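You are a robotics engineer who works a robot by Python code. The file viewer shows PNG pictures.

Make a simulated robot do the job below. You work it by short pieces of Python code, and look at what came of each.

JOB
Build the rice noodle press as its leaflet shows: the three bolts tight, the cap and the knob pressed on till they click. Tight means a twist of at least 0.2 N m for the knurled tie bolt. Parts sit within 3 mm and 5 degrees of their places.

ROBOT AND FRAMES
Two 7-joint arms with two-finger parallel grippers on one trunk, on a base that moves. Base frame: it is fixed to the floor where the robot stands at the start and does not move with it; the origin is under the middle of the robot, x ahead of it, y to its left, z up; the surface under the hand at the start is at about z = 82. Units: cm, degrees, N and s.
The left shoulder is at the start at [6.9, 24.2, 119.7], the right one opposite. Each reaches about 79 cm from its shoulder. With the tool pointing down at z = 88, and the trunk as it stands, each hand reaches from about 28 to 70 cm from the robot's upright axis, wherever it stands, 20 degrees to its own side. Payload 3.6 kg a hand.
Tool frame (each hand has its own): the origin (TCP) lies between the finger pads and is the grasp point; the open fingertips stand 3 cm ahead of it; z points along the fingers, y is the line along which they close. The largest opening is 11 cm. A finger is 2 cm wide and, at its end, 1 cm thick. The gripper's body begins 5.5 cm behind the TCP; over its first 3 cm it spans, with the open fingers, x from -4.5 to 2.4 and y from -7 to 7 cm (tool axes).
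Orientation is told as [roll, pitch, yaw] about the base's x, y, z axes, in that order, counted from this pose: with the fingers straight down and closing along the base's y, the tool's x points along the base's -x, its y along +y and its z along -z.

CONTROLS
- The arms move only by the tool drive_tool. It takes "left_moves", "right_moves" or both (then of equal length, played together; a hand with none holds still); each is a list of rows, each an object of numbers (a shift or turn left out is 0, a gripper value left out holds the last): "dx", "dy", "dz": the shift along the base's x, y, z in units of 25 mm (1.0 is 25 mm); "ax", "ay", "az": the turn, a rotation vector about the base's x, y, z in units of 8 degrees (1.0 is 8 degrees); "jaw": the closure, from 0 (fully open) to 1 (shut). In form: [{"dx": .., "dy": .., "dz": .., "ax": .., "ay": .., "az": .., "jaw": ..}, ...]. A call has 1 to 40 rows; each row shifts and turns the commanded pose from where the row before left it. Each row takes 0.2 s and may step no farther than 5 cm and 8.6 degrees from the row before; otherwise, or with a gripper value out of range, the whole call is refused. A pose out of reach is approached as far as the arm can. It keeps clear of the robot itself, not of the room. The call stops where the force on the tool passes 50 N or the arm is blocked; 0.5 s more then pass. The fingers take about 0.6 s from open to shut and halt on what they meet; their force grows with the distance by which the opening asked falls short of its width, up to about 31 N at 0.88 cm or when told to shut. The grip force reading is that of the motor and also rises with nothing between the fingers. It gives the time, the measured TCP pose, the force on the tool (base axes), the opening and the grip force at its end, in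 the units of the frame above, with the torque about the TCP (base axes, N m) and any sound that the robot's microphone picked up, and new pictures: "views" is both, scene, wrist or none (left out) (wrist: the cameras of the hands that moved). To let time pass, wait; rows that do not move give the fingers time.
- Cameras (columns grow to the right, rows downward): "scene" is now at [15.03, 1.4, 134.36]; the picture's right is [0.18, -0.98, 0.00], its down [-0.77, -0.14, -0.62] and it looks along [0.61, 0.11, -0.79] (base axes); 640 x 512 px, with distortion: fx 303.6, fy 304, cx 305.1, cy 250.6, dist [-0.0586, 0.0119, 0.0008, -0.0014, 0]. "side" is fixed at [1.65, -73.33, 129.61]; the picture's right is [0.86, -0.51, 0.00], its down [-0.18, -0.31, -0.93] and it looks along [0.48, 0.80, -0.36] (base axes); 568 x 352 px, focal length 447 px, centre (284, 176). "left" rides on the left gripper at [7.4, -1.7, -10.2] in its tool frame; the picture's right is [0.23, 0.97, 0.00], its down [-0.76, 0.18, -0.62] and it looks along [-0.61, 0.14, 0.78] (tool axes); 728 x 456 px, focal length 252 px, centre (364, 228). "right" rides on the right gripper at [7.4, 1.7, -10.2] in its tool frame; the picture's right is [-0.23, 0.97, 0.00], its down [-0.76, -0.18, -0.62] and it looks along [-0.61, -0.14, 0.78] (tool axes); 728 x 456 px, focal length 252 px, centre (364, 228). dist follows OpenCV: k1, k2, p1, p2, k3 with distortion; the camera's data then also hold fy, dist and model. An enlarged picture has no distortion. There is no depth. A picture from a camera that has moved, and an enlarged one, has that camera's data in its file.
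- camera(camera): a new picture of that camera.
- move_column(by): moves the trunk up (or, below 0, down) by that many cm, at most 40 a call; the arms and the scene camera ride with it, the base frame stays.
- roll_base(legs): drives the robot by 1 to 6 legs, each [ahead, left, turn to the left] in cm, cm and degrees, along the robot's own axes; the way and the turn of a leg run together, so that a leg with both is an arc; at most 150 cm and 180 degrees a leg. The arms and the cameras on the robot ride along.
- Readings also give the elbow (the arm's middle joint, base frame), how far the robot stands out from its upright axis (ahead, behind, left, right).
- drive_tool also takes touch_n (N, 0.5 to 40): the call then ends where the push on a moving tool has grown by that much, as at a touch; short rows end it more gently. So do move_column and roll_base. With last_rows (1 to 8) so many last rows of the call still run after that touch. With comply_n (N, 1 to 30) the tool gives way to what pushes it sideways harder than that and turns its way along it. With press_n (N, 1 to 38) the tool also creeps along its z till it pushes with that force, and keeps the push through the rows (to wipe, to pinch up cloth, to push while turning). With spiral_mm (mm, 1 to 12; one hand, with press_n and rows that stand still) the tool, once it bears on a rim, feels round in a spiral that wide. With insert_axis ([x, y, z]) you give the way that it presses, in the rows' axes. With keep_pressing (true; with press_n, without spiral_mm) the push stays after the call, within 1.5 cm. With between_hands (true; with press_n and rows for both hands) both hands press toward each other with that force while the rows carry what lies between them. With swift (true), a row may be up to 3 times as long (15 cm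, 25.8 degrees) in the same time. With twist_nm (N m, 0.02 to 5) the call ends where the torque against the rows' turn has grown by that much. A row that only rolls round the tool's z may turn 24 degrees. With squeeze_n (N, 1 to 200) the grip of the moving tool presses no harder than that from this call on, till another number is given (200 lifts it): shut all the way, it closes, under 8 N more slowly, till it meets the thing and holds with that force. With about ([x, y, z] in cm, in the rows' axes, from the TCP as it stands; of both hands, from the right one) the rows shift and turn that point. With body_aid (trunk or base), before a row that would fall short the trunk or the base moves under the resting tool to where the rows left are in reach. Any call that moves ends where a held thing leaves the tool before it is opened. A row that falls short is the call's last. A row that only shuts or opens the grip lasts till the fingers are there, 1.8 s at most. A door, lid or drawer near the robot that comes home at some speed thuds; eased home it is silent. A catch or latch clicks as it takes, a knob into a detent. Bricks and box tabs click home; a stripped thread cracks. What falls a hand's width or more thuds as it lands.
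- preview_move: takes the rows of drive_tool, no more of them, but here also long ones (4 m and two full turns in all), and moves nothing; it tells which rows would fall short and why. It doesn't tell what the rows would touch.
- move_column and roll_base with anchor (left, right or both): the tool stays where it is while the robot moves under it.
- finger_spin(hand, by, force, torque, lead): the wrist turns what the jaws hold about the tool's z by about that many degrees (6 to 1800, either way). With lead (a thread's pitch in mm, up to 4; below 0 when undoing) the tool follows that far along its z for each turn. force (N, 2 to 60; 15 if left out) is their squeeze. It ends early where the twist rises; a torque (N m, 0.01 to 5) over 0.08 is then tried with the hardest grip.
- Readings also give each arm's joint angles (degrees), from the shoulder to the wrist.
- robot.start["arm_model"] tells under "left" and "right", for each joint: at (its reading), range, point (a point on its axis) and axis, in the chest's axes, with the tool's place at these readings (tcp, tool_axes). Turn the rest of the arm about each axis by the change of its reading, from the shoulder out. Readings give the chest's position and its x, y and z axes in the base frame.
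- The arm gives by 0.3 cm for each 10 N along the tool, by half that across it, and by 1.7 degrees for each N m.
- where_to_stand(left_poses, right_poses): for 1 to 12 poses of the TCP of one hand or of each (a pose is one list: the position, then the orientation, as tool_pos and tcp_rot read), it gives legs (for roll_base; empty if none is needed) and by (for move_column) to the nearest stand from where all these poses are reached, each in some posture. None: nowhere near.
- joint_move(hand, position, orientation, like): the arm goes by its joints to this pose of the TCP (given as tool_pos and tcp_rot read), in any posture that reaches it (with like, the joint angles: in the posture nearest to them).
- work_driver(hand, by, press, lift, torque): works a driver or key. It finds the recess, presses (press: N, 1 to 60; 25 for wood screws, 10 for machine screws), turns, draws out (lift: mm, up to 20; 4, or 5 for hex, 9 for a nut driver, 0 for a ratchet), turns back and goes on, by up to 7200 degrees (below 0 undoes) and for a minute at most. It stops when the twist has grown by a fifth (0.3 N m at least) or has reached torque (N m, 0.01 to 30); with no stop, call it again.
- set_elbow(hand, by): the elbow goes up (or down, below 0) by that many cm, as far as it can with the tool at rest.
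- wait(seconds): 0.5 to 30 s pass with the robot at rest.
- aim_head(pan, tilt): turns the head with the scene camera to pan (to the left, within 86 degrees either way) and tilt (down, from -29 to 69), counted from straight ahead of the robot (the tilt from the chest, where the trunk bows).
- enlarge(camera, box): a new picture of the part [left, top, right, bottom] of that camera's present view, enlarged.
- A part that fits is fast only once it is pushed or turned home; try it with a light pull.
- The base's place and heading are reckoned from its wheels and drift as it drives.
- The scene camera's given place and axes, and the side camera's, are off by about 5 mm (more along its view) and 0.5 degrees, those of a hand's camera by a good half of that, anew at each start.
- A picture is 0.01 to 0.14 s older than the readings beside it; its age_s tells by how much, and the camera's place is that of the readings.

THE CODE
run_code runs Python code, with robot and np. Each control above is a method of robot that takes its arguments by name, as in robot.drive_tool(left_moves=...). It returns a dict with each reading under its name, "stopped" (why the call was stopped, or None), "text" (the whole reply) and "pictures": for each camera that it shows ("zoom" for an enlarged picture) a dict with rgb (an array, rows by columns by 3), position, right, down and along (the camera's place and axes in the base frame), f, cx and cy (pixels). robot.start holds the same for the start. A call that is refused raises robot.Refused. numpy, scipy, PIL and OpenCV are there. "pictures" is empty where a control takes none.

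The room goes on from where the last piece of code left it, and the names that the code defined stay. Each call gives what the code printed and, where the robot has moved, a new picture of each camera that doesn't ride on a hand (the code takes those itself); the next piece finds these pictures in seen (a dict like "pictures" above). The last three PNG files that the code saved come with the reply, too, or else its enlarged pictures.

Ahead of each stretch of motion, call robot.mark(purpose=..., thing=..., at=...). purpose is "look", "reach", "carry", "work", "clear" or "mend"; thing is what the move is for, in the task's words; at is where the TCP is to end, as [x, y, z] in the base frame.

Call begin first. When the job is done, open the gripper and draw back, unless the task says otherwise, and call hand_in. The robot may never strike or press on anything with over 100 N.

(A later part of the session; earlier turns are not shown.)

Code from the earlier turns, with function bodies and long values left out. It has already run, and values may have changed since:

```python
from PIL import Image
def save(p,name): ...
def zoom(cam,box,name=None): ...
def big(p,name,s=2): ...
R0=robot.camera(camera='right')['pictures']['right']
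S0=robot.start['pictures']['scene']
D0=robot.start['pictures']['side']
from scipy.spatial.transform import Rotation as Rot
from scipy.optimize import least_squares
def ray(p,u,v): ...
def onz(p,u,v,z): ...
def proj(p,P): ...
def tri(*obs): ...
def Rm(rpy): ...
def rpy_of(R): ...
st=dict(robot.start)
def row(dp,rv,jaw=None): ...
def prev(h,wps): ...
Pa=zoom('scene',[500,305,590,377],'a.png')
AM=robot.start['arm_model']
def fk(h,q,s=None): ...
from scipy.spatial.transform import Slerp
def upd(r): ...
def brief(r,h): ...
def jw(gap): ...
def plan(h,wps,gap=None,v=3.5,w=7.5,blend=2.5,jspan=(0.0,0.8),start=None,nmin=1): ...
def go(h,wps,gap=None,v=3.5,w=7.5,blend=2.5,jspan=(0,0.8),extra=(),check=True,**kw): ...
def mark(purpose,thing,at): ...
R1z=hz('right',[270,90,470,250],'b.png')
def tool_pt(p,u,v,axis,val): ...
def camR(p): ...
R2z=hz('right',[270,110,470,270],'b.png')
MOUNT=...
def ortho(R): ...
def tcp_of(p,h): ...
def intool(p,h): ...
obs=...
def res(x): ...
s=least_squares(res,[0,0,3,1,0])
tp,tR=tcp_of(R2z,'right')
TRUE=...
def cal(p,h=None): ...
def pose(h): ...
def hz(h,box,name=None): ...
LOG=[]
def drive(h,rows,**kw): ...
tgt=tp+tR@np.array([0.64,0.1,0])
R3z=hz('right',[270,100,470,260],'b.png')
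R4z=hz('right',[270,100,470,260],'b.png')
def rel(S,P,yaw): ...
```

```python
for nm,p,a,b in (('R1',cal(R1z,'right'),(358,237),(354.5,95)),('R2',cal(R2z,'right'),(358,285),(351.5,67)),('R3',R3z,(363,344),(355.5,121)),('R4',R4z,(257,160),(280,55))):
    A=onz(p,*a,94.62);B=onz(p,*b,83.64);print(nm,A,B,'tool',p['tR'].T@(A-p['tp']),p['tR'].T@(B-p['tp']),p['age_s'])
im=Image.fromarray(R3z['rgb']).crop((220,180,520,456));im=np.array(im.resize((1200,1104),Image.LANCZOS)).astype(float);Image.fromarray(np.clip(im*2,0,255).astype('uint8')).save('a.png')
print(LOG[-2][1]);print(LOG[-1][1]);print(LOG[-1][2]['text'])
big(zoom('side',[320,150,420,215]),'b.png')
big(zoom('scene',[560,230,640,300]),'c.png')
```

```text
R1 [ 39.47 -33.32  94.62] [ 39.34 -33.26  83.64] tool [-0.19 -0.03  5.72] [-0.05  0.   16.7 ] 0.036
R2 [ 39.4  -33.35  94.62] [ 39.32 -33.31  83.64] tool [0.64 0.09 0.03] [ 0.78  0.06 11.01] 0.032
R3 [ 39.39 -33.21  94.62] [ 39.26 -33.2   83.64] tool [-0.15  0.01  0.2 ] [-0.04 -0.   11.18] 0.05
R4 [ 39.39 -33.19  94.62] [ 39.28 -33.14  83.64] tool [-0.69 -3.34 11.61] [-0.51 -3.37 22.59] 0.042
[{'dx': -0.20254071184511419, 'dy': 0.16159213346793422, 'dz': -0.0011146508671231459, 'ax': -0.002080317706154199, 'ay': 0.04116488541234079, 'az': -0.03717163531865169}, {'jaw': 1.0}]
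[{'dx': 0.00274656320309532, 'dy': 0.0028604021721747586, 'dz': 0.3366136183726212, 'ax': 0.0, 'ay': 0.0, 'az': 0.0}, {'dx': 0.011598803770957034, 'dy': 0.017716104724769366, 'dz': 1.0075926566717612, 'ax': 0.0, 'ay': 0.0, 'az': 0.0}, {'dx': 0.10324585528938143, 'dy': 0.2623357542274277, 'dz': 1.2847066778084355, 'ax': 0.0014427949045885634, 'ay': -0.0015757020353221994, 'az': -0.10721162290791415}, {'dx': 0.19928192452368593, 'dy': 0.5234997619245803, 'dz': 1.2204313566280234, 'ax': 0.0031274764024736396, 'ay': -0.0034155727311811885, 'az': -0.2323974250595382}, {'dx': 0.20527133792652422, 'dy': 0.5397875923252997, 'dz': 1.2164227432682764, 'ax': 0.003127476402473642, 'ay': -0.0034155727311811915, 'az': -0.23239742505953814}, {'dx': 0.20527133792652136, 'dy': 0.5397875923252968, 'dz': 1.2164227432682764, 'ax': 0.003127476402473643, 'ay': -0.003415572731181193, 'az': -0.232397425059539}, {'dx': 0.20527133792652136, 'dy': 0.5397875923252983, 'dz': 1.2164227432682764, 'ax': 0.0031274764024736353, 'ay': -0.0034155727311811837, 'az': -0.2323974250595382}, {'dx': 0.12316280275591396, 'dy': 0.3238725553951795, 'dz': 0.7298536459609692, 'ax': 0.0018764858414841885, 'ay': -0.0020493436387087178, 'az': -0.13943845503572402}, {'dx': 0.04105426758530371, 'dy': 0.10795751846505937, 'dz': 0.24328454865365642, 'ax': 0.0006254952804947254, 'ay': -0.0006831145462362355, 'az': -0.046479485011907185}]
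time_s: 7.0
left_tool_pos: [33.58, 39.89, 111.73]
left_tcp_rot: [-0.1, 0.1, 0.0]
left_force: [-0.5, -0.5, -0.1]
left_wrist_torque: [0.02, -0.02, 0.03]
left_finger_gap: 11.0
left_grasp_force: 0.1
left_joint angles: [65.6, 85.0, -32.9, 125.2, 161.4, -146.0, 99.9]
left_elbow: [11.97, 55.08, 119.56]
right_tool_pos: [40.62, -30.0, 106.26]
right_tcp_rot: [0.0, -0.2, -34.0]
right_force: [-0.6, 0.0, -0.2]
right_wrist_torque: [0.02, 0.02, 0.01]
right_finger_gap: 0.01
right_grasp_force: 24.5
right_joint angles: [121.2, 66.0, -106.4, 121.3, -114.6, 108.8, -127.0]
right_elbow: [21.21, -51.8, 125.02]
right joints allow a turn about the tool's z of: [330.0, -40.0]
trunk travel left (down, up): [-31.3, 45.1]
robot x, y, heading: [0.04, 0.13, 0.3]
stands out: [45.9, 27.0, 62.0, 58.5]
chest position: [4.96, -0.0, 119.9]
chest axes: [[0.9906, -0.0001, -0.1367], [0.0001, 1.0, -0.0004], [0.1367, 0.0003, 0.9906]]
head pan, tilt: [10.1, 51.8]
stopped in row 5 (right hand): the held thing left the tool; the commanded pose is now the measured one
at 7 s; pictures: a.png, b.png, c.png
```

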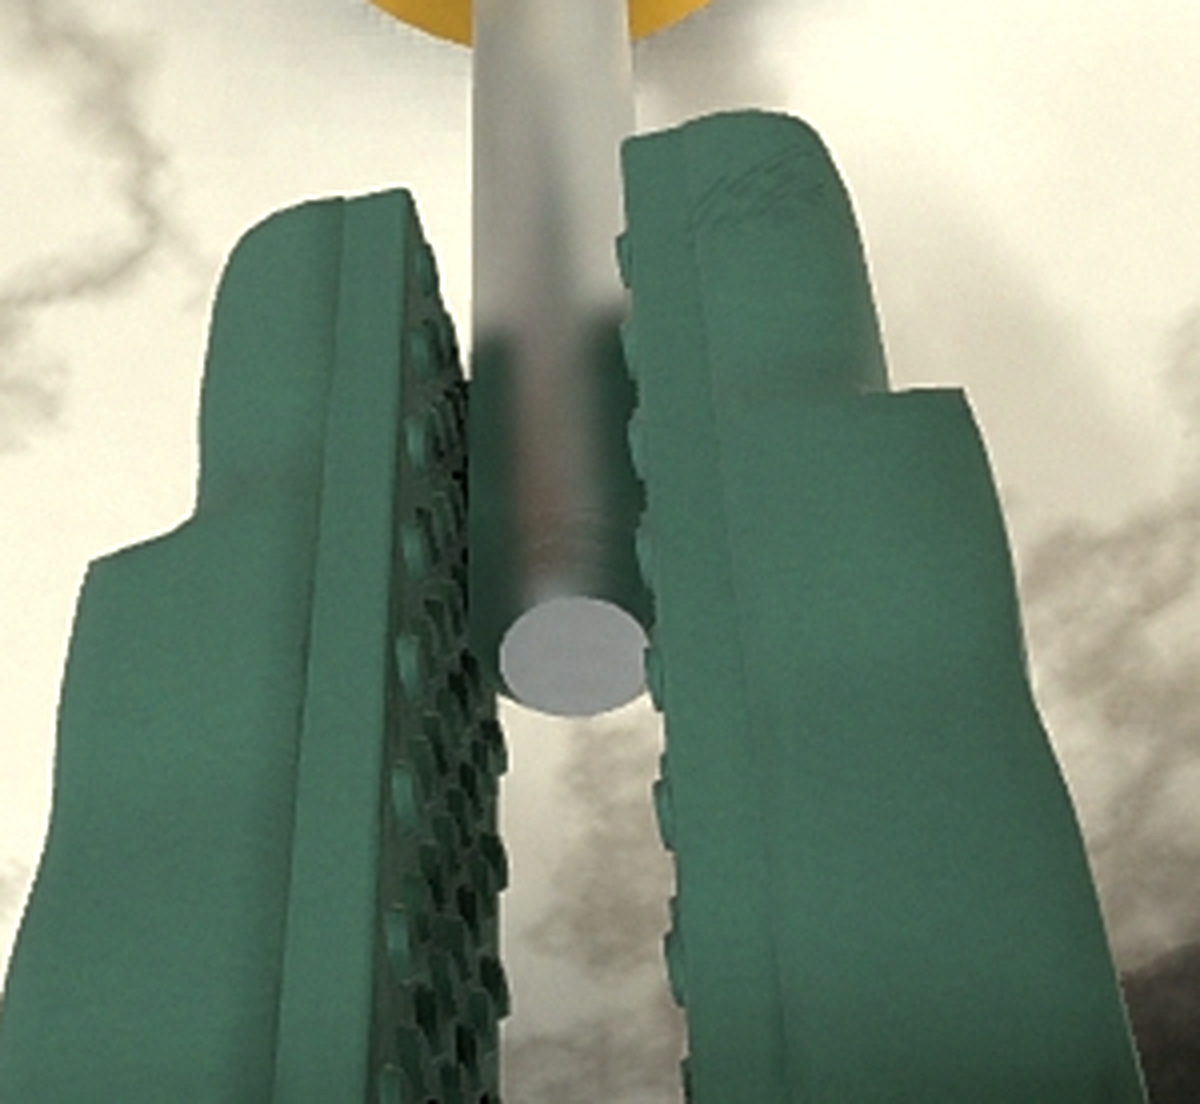

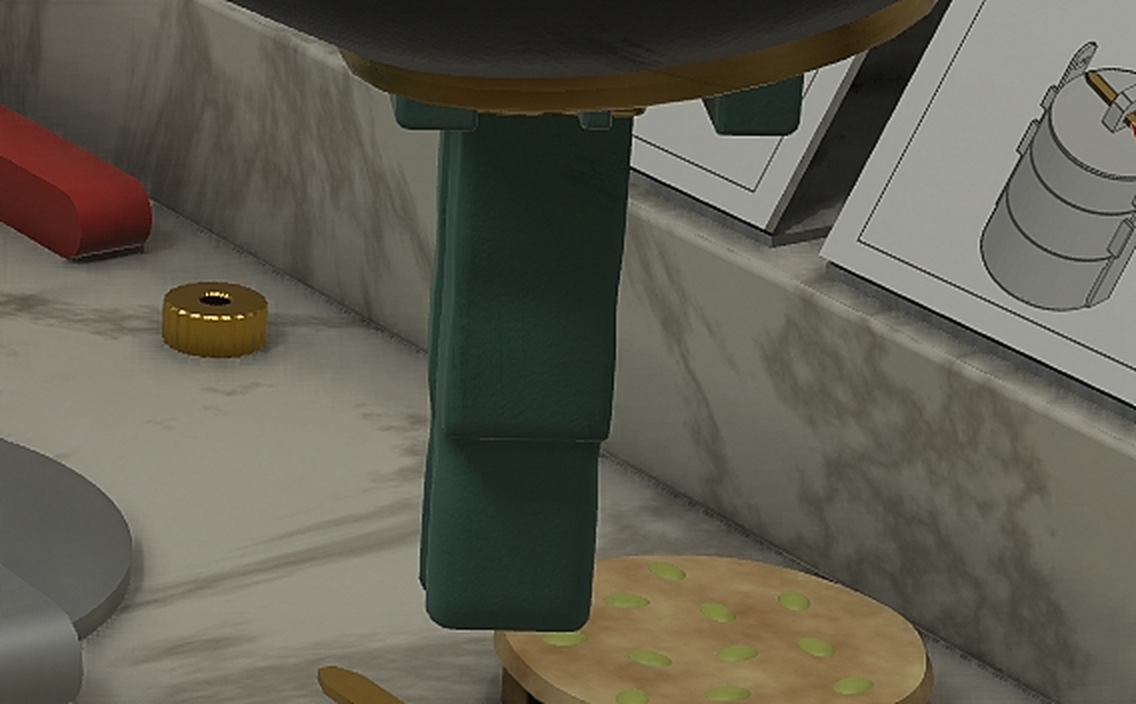

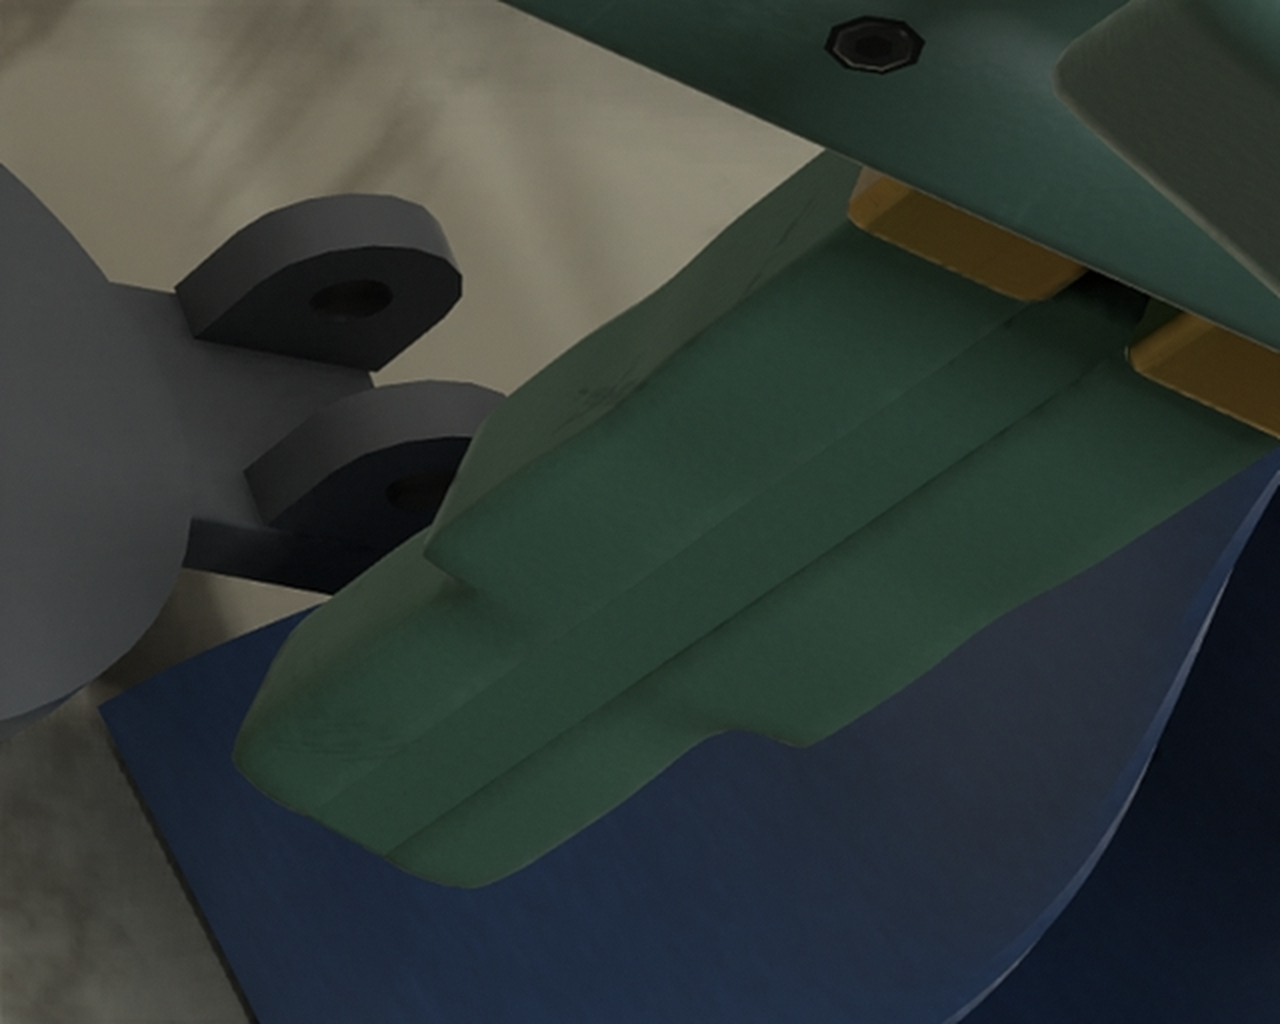

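```python
Pa2=zoom('scene',[500,305,590,377]);Pb2=zoom('side',[305,268,440,352])
Image.fromarray(((Pa['rgb'].astype(int)+Pa2['rgb'])//2).astype('uint8')).save('a.png')
mark('mend','plunger',[39.35,-33.2,93])
r=go('right',[([39.35,-33.18,100],[0,0,-33]),([39.35,-33.18,93],[0,0,-33])],gap=3.2,v=2.5,jspan=(0,0.25),blend=2)
R5z=hz('right',[270,110,470,290],'b.png')
```

```text
time_s: 9.2 | right_tool_pos: [39.38, -33.28, 93.07] | right_tcp_rot: [-0.1, 0.0, -32.9] | right_force: [0.4, 0.1, -0.7] | right_wrist_torque: [0.03, -0.01, -0.01] | right_finger_gap: 3.21 | right_grasp_force: 0.1 | right_joint angles: [103.9, 71.1, -112.4, 121.2, -123.4, 89.1, -122.7] | right_elbow: [19.73, -52.8, 119.87] | right joints allow a turn about the tool's z of: [300.0, -50.0]
  tcp [ 39.31 -33.25  92.95] [ -0.03   0.01 -32.9 ]
at 9 s; pictures: scene, side, a.png, b.png
```

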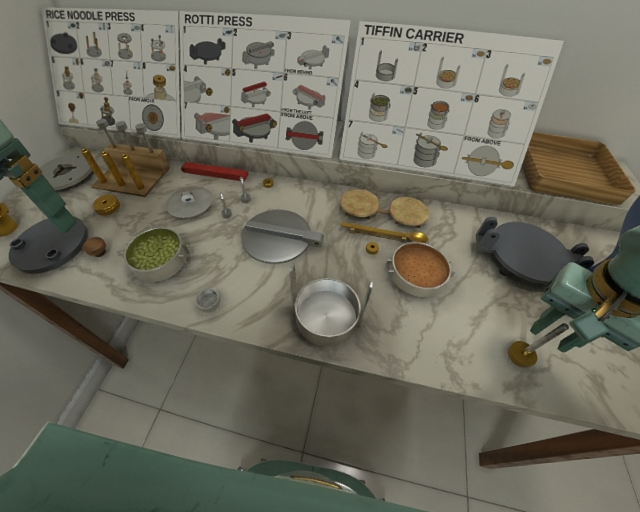

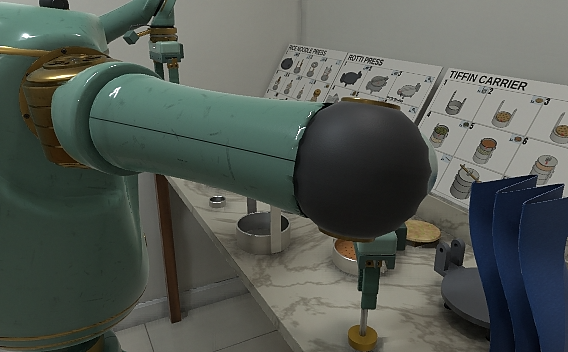

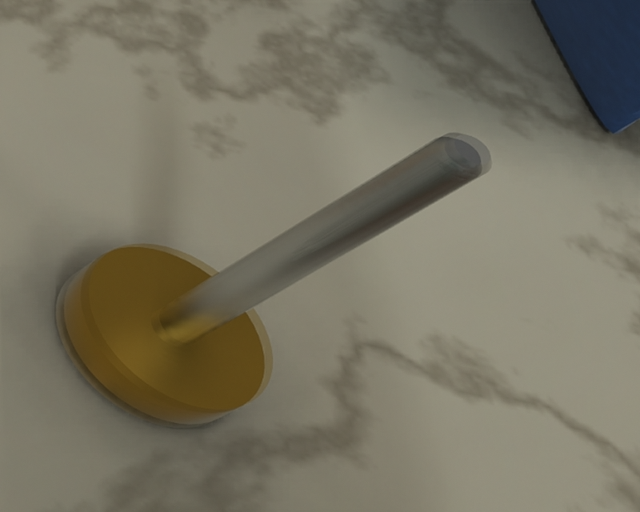

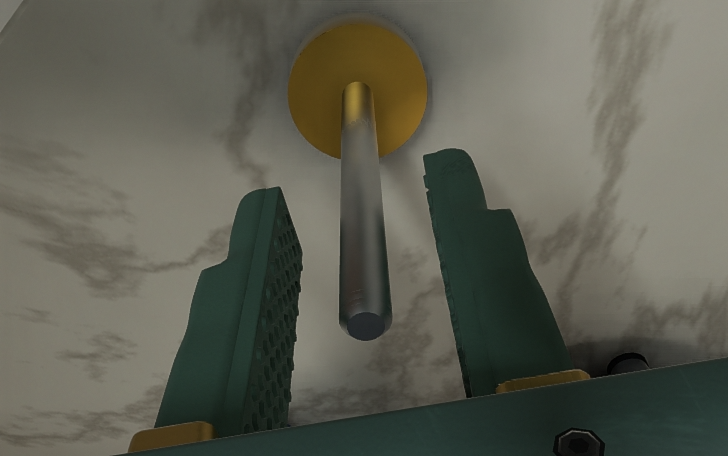

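```python
mark('mend','plunger',[39.35,-33.2,94])
r=drive('right',[dict(jaw=1.0),dict(jaw=1.0)]+[dict(dz=0.1,jaw=1.0)]*4+[dict(jaw=1.0)]*3)
R6z=hz('right',[270,110,470,290],'b.png')
zoom('side',[305,268,440,352],'a.png');
```

```text
time_s: 11.3 | right_tool_pos: [39.3, -33.22, 93.99] | right_tcp_rot: [-0.1, 0.0, -32.9] | right_force: [-0.1, -0.3, -2.2] | right_mean force: [-0.15, 0.3, -2.23] | right_wrist_torque: [0.02, -0.01, 0.05] | right_finger_gap: 0.95 | right_grasp_force: 31.4 | right_joint angles: [105.2, 71.6, -111.8, 122.1, -123.0, 91.0, -123.3] | right_elbow: [19.52, -52.83, 120.29] | right joints allow a turn about the tool's z of: [300.0, -50.0]
  tcp [ 39.18 -33.2   94.02] [ -0.    -0.05 -32.78]
at 11 s; pictures: scene, side, b.png, a.png
```

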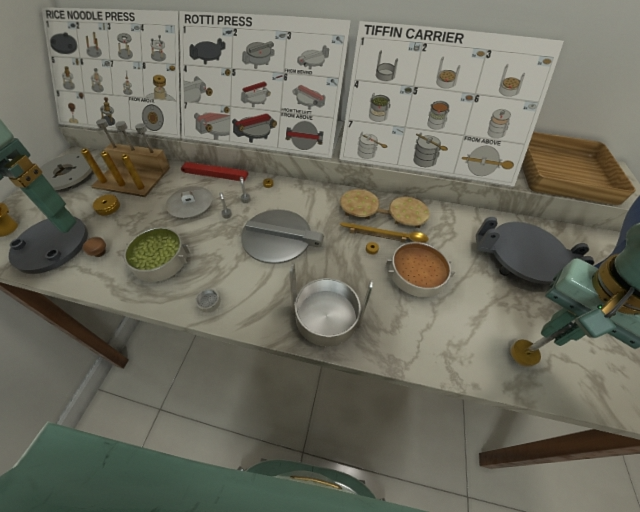

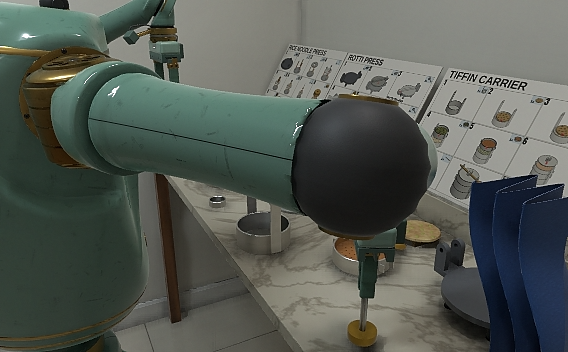

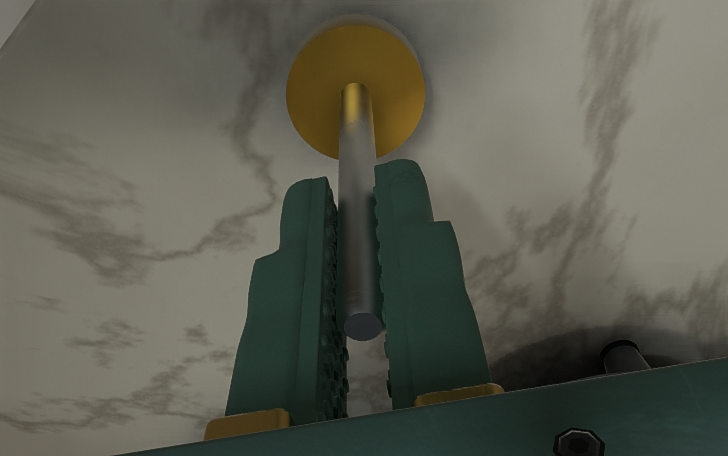

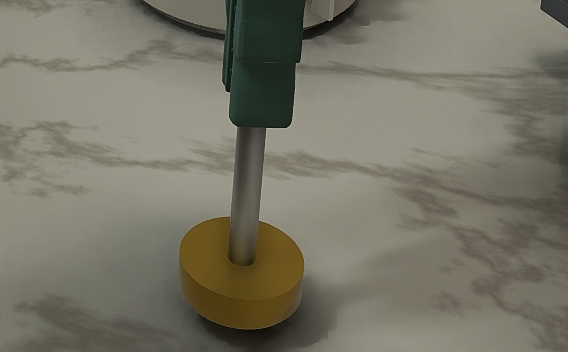

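```python
JAW={'left':0.0,'right':1.0}
def drive(h,rows,**kw):
    rows=[dict(x) for x in rows]
    for x in rows:
        if 'jaw' in x: JAW[h]=x['jaw']
        else: x['jaw']=JAW[h]
    r=upd(robot.drive_tool(**{h+'_moves':rows},**kw));brief(r,h)
    p,R=pose(h);print('  tcp',p,rpy_of(R));LOG.append((h,rows,dict(st),p,R));return r
def plan(h,wps,gap=None,v=3.5,w=7.5,blend=2.5,jspan=(0.0,0.8),start=None,nmin=1,acc=3.0,dec=3.5):
    p,R=start or pose(h);P=[p];Rs=[R]
    for q,rpy in wps:
        P.append(np.array(q,float));Rs.append(Rs[-1] if rpy is None else (Rm(rpy) if np.ndim(rpy)==1 else rpy))
    P=np.array(P);RR=Rot.from_matrix(np.array(Rs))
    seg=[max(np.linalg.norm(P[i+1]-P[i])/v,np.degrees((RR[i+1]*RR[i].inv()).magnitude())/w,1e-3) for i in range(len(P)-1)]
    S=np.r_[0,np.cumsum(seg)];sl=Slerp(S,RR)
    def pos(s):
        for i in range(1,len(P)-1):
            b=min(blend/v,seg[i-1]/2,seg[i]/2)
            if abs(s-S[i])<b:
                a0=P[i]+(P[i-1]-P[i])*b/seg[i-1];a1=P[i]+(P[i+1]-P[i])*b/seg[i];t=(s-S[i]+b)/(2*b)
                return (1-t)**2*a0+2*t*(1-t)*P[i]+t*t*a1
        return np.array([np.interp(s,S,P[:,k]) for k in range(3)])
    n=max(nmin,1)
    while True:
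        t=(np.arange(n)+.5);sp=np.minimum(1,np.minimum(t/acc,(n-t)/dec))**1.3
        if sp.sum()>=S[-1]: break
        n+=1
    ss=np.minimum(np.r_[0,np.cumsum(sp)]/sp.sum()*S[-1],S[-1])
    rows=[];g0=st[h+'_finger_gap'];gl=g0
    for i in range(n):
        j=None
        if gap is not None:
            f=np.clip(((i+1)/n-jspan[0])/(jspan[1]-jspan[0]),0,1);g=g0+(gap-g0)*f
            if f>0 and abs(g-gap)<0.4: g=gap
            if f>0 and (g==gap or abs(g-gl)>=0.4): j=jw(g);gl=g
        rows.append(row(pos(ss[i+1])-pos(ss[i]),(sl(ss[i+1])*sl(ss[i]).inv()).as_rotvec(degrees=True),j))
    return rows
mark('carry','plunger',[42,-27,116])
r=go('right',[([39.2,-33.2,100],None),([42,-27,116],[0,0,-40])],blend=5,v=2.5)
R7z=hz('right',[270,110,470,290],'b.png')
```

```text
time_s: 14.2 | right_tool_pos: [42.2, -27.02, 116.14] | right_tcp_rot: [-0.1, 0.1, -40.1] | right_force: [-0.6, 0.0, -1.6] | right_wrist_torque: [-0.05, 0.02, -0.03] | right_finger_gap: 0.95 | right_grasp_force: 30.7 | right_joint angles: [130.3, 56.6, -101.0, 111.5, -109.8, 122.5, -127.4] | right_elbow: [23.46, -48.84, 129.69] | right joints allow a turn about the tool's z of: [320.0, -40.0]
  tcp [ 42.2  -27.05 115.96] [ -0.12   0.21 -40.1 ]
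at 14 s; pictures: scene, side, b.png
```

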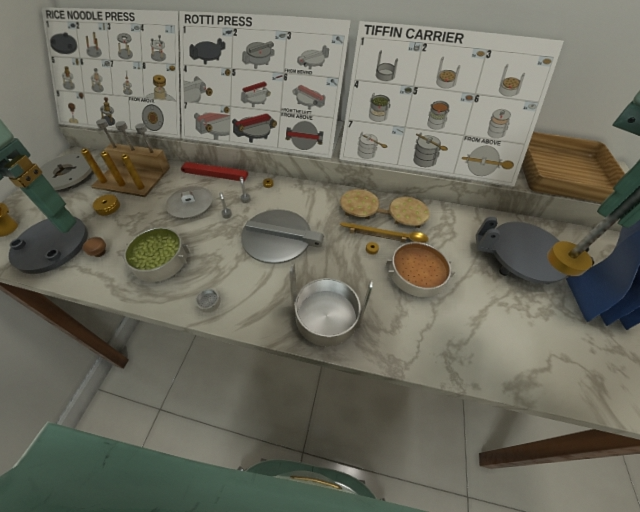

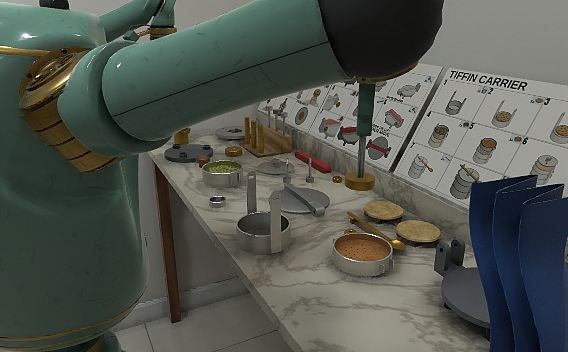

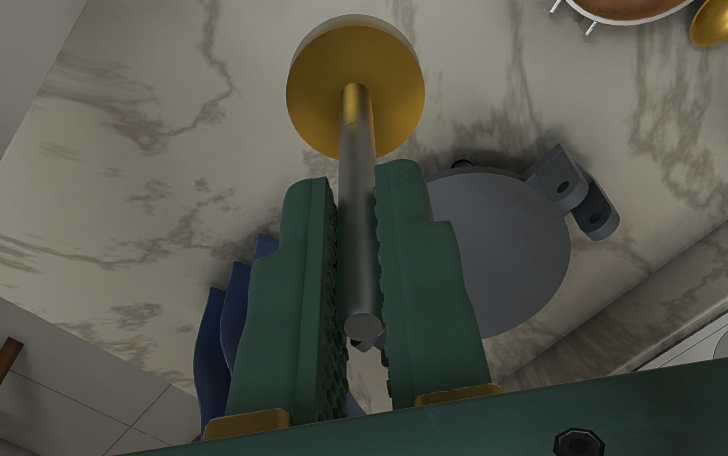

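```python
q=list(AM['left']['at'])
for q4 in (2,10,20,30,40,130,135,140,144):
    q[3]=q4;_,_,pts=fk('left',q);print(q4,round(np.linalg.norm(pts[5]-pts[1]),2),end='; ')
print()
sh=np.array([6.9,24.15])
def ok(t): return 'ok' if 'every' in t else t[27:130]
for az in (45,60):
  for d in (26,25,24,23):
    P=sh+d*np.array([np.cos(np.radians(az)),np.sin(np.radians(az))])
    print(az,d,ok(prev('left',[([*P,110],[0,0,20]),([*P,101],[0,0,20]),([*P,93],[0,0,20])])))
for d in (57,58,59,60):
    P=sh+d*np.array([np.cos(np.radians(30)),np.sin(np.radians(30))])
    print(d,ok(prev('left',[([*P,97],[0,0,20]),([*P,104],[0,0,20])])))
print(tri((S0,50,425),(D0,197,37)),onz(S0,50,425,124),onz(S0,50,425,122),onz(S0,420,507,124))
big(zoom('side',[100,0,260,100]),'a.png')
big(zoom('side',[0,230,200,352]),'b.png')
big(zoom('side',[205,110,275,155]),'c.png')
```

```text
2 60.09; 10 60.27; 20 60.1; 30 59.46; 40 58.38; 130 30.72; 135 28.43; 140 26.1; 144 24.19; 
45 26 ok
45 25 ok
45 24  row 2 (row 2: joint 4 at its end (1 is at the shoulder); short by 2.4 cm and 0.0 degrees; another post
45 23  row 2, 3 (row 2: joint 4 at its end (1 is at the shoulder); short by 6.8 cm and 0.0 degrees; another p
60 26 ok
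60 25 ok
60 24  row 2, 3 (row 2: joint 4 at its end (1 is at the shoulder); short by 3.4 cm and 0.0 degrees; another p
60 23  row 2, 3 (row 2: joint 4 at its end (1 is at the shoulder); short by 7.3 cm and 0.0 degrees; another p
57 ok
58 ok
59 ok
60 ok
(array([ 21.77,   3.03, 126.76]), [7.57, 7.57]) [ 14.93   9.39 124.  ] [ 14.91  10.93 122.  ] [ 15.01  -1.75 124.  ]
at 14 s; pictures: scene, side, a.png, b.png, c.png
```

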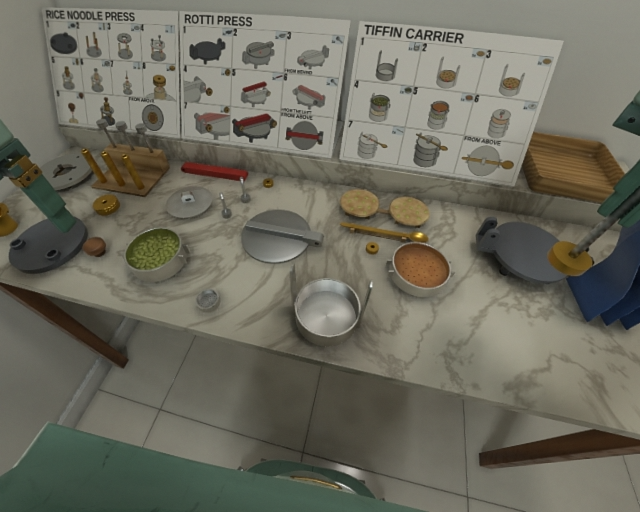

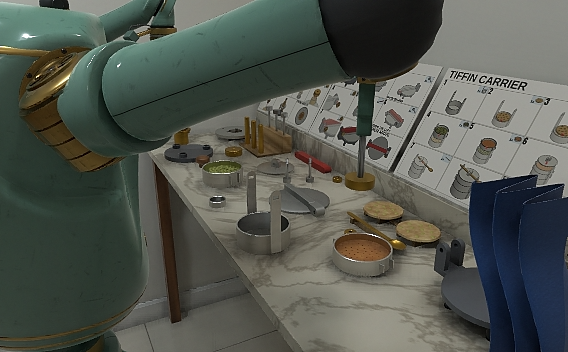

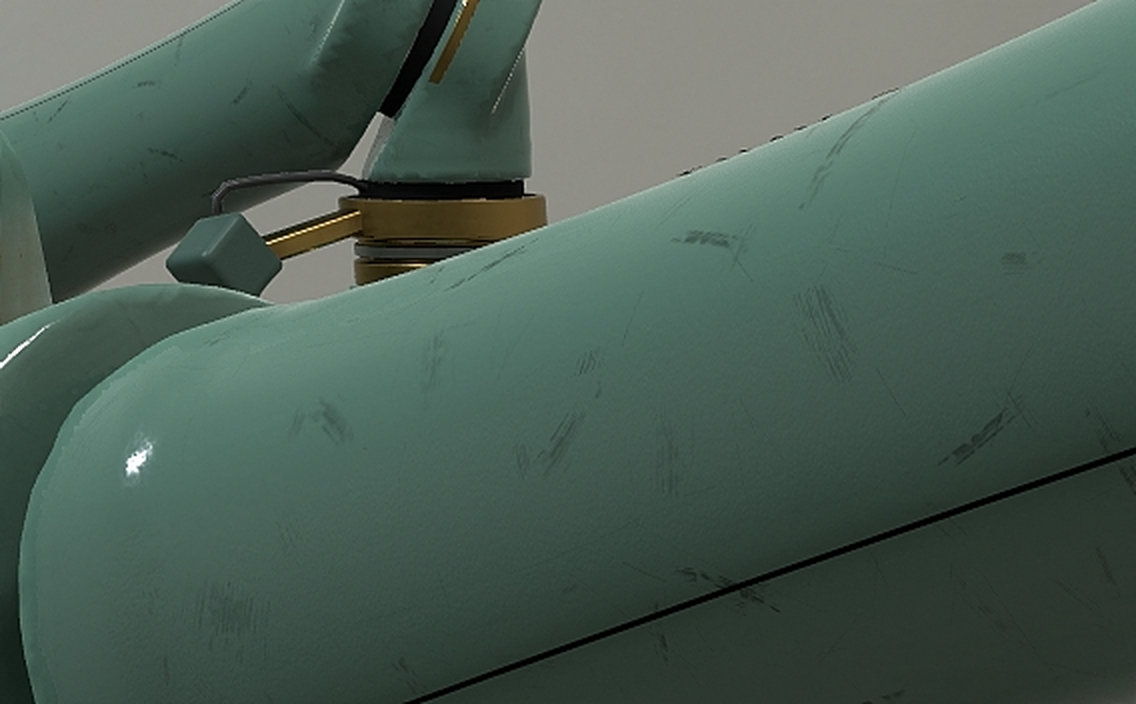

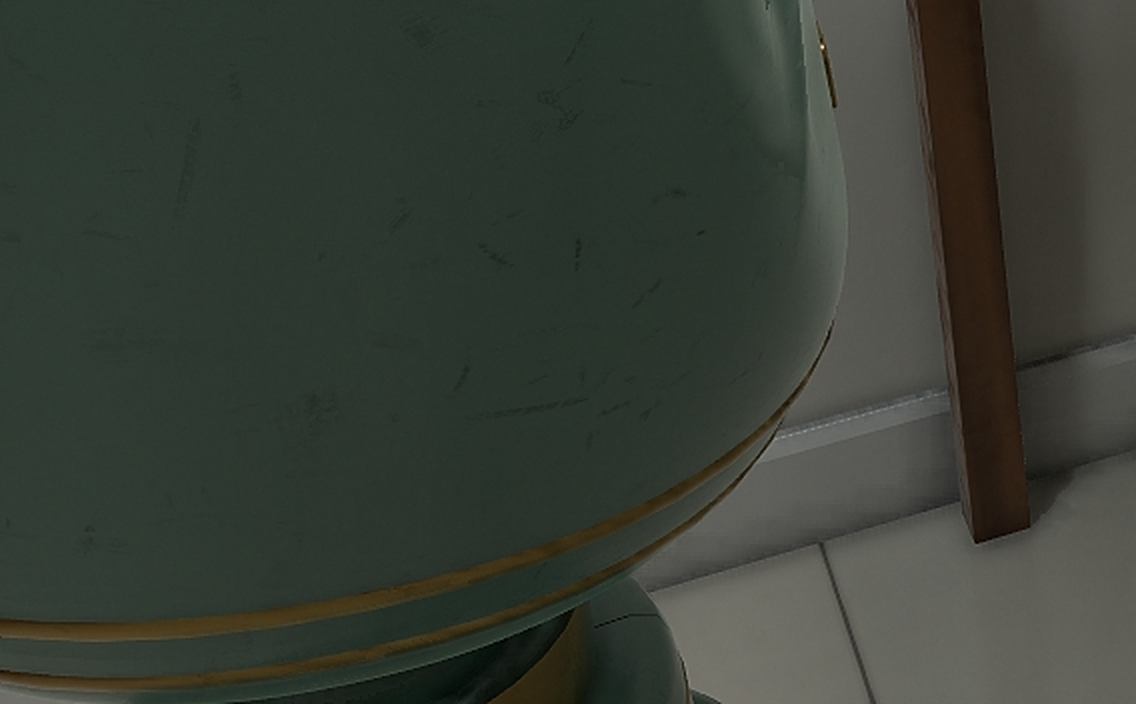

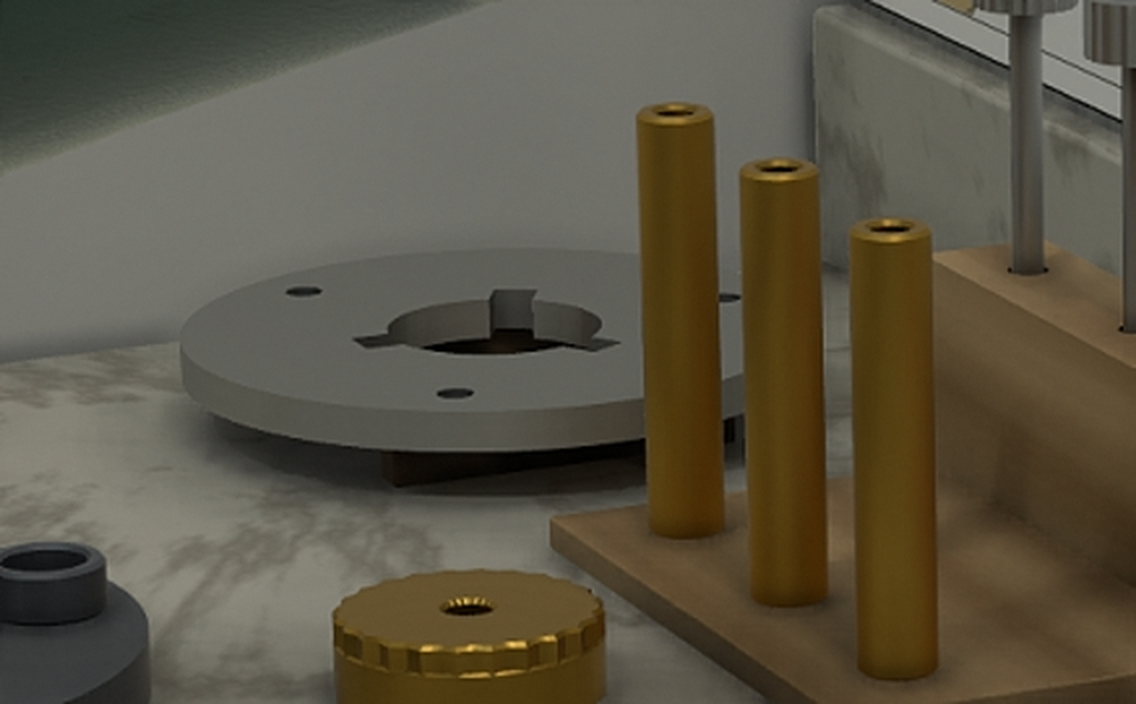

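```python
S=np.array([10.25,23.2,-14.])
seq=[([68.9,66.4,105],-3),([68.9,66.4,92],-3),([53.7,66,106],-3),([53.7,66,93],-3),([44.3,71.3,106],-3),([44.3,71.3,93],-3),([43.3,61.4,106],-3),([43.3,61.4,93],-3),([43.3,61.4,112],-3),([77.5,65.6,97],-3),([77.5,65.6,108],-3),([77,54,97],-3),([50,85,92],-3),([50,85,110],-3),([47,66.5,112],-3),([46.9,52.9,100],-3),([46.9,52.9,86.5],-3)]
print(prev('left',[rel(S,P,y) for P,y in seq]))
for y in (-30,-60,-80,-104,-130):
    print(y,prev('left',[rel(S,P,yy) for P,yy in [([52,40,105],y/2),([39.6,24.6,96],y),([39.6,24.6,86],y)]]))
SB0=zoom('side',[160,120,220,170]);big(SB0,'a.png')
SC0=zoom('scene',[0,205,100,285]);big(SC0,'b.png')
LB0=hz('left',[510,205,631,281]);big(LB0,'c.png')
```

```text
every row is in reach
-30 left hand would fall short: row 2 (row 2: the arm would meet the robot's body; short by 0.5 cm and 0.0 degrees; another posture of the arm reaches the last pose; with body_aid the robot looks for a place from which the rows are in reach)
-60 every row is in reach
-80 every row is in reach
-104 every row is in reach
-130 every row is in reach
at 14 s; pictures: scene, side, a.png, b.png, c.png
```

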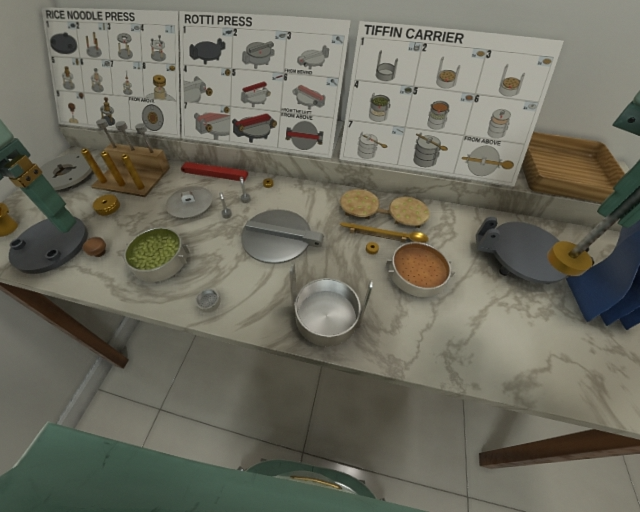

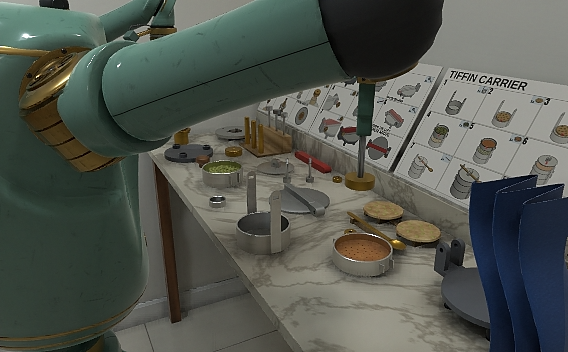

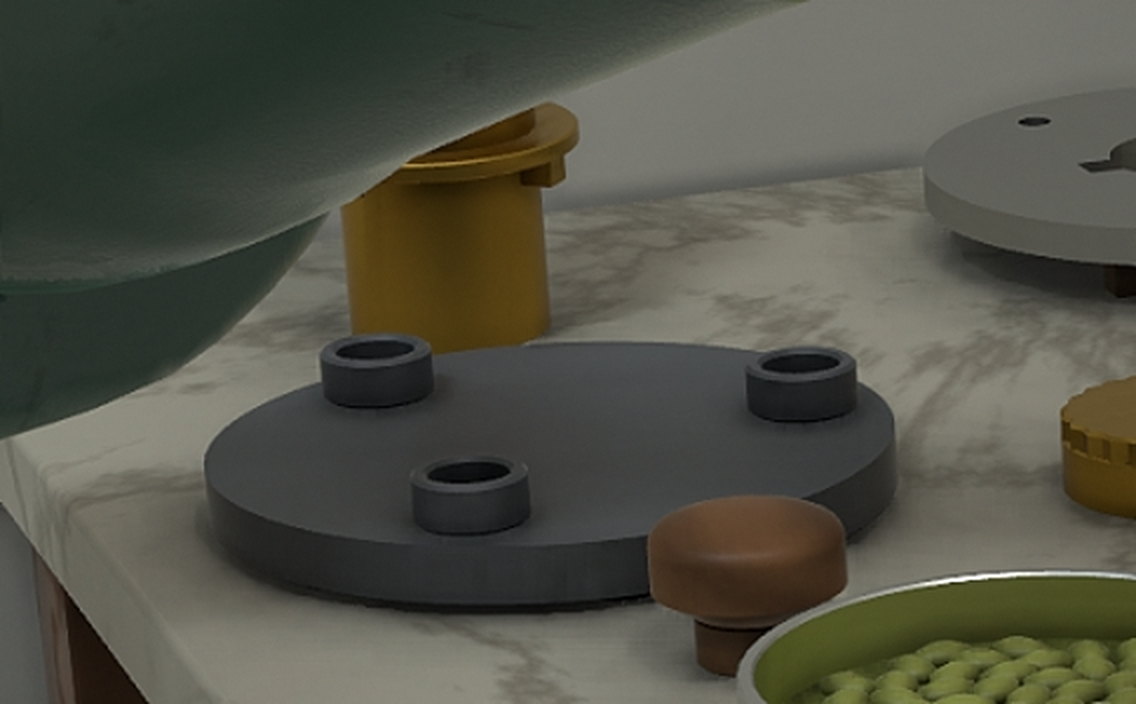

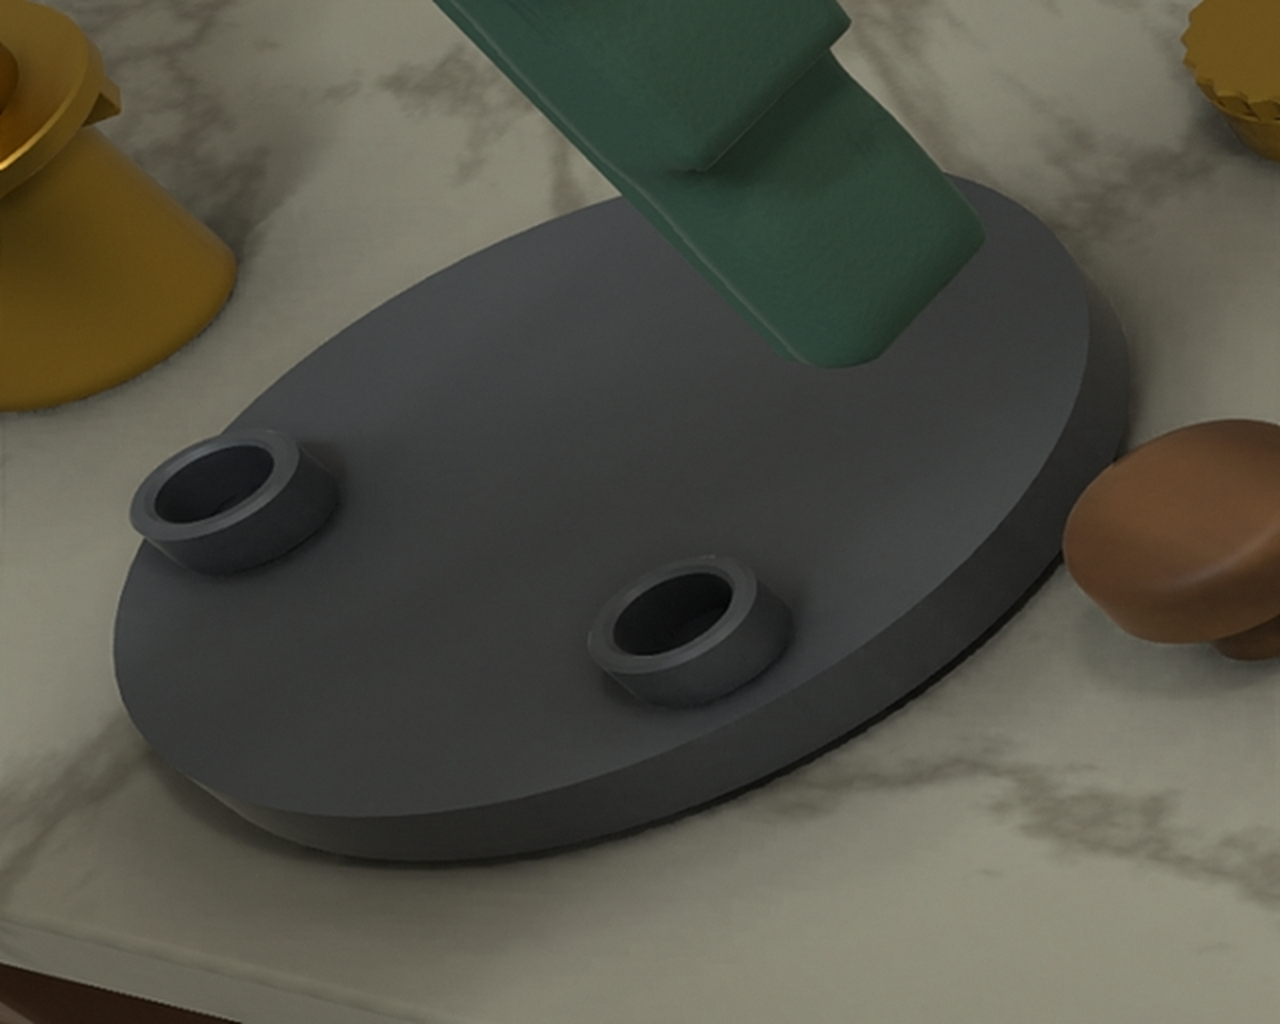

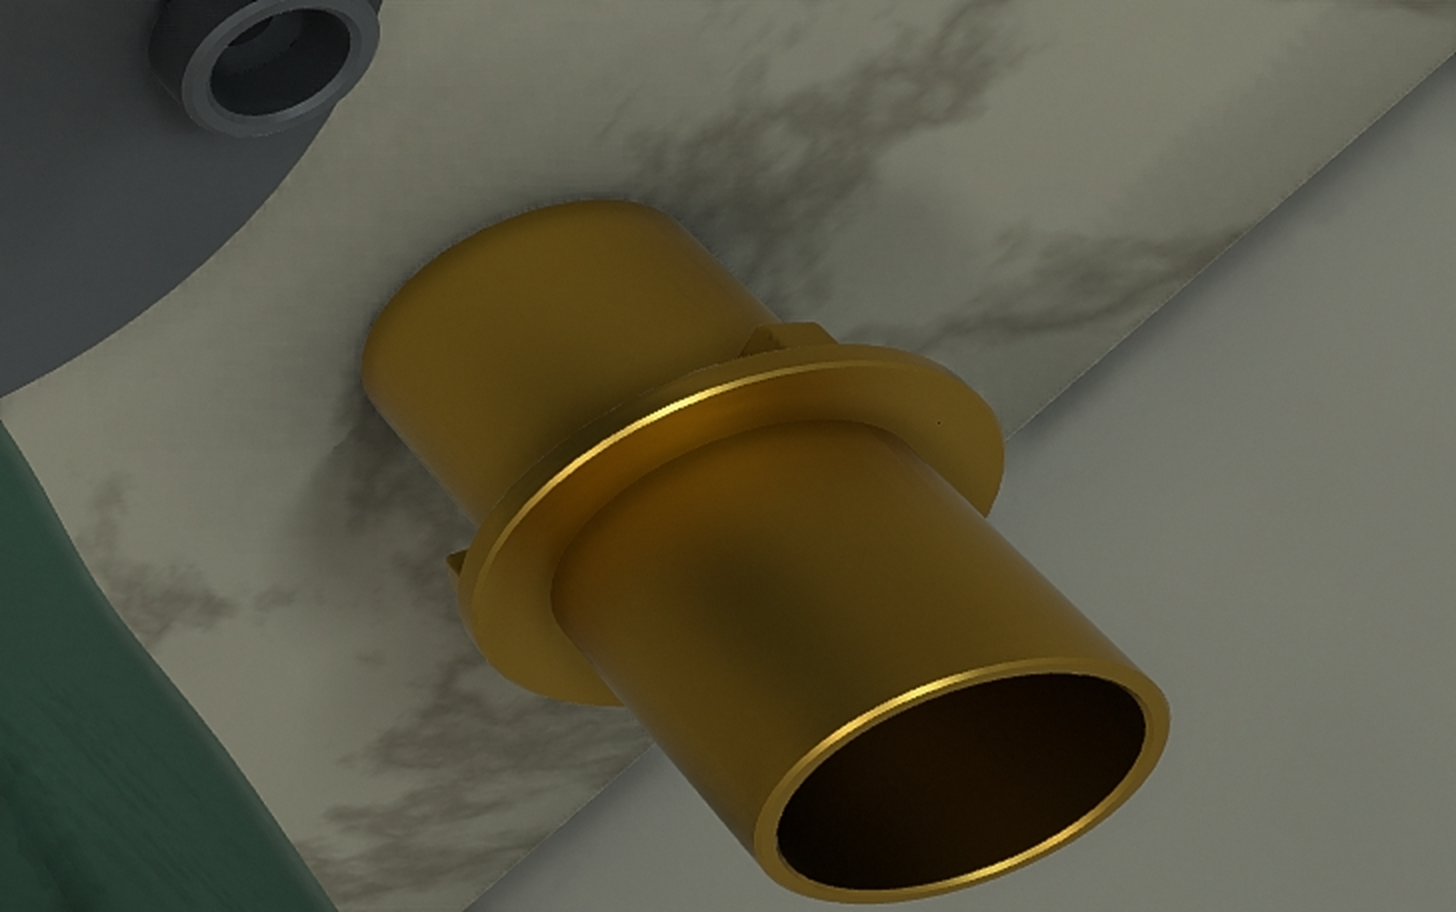

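```python
mark('reach','first post',[52.5,53.8,111.7])
r=upd(robot.roll_base(legs=[[7.4,24.2,-14.3]]));print(r['text'])
mark('look','press base and parts',st['left_tool_pos'])
r=upd(robot.aim_head(pan=42,tilt=42));print(r['head pan, tilt'],r['pictures']['scene']['position'])
L1=hz('left',None,'a.png')
```

```text
time_s: 16.3
left_tool_pos: [52.76, 53.59, 111.63]
left_tcp_rot: [-0.1, 0.1, -14.4]
left_force: [0.4, -0.4, 0.2]
left_wrist_torque: [0.01, -0.02, 0.03]
left_finger_gap: 11.0
left_grasp_force: 0.1
left_joint angles: [65.6, 85.0, -32.9, 125.2, 161.4, -146.0, 99.9]
left_elbow: [35.41, 73.86, 119.28]
right_tool_pos: [44.42, -13.06, 116.06]
right_tcp_rot: [-0.2, 0.2, -54.3]
right_force: [0.0, -0.2, -2.6]
right_wrist_torque: [0.01, 0.03, -0.01]
right_finger_gap: 0.95
right_grasp_force: 30.5
right_joint angles: [130.2, 56.5, -101.0, 111.4, -109.8, 122.5, -127.4]
right_elbow: [21.17, -29.71, 129.88]
trunk travel left (down, up): [-31.2, 45.1]
robot x, y, heading: [10.11, 23.5, -14.6]
stands out: [47.8, 31.2, 62.1, 55.5]
chest position: [15.21, 22.38, 119.98]
chest axes: [[0.9596, -0.2454, -0.1373], [0.2476, 0.9688, -0.0008], [0.1332, -0.0332, 0.9905]]
head pan, tilt: [10.1, 51.8]
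[42.0, 41.9] [ 25.07  25.62 135.78]
at 18 s; pictures: scene, side, a.png
```

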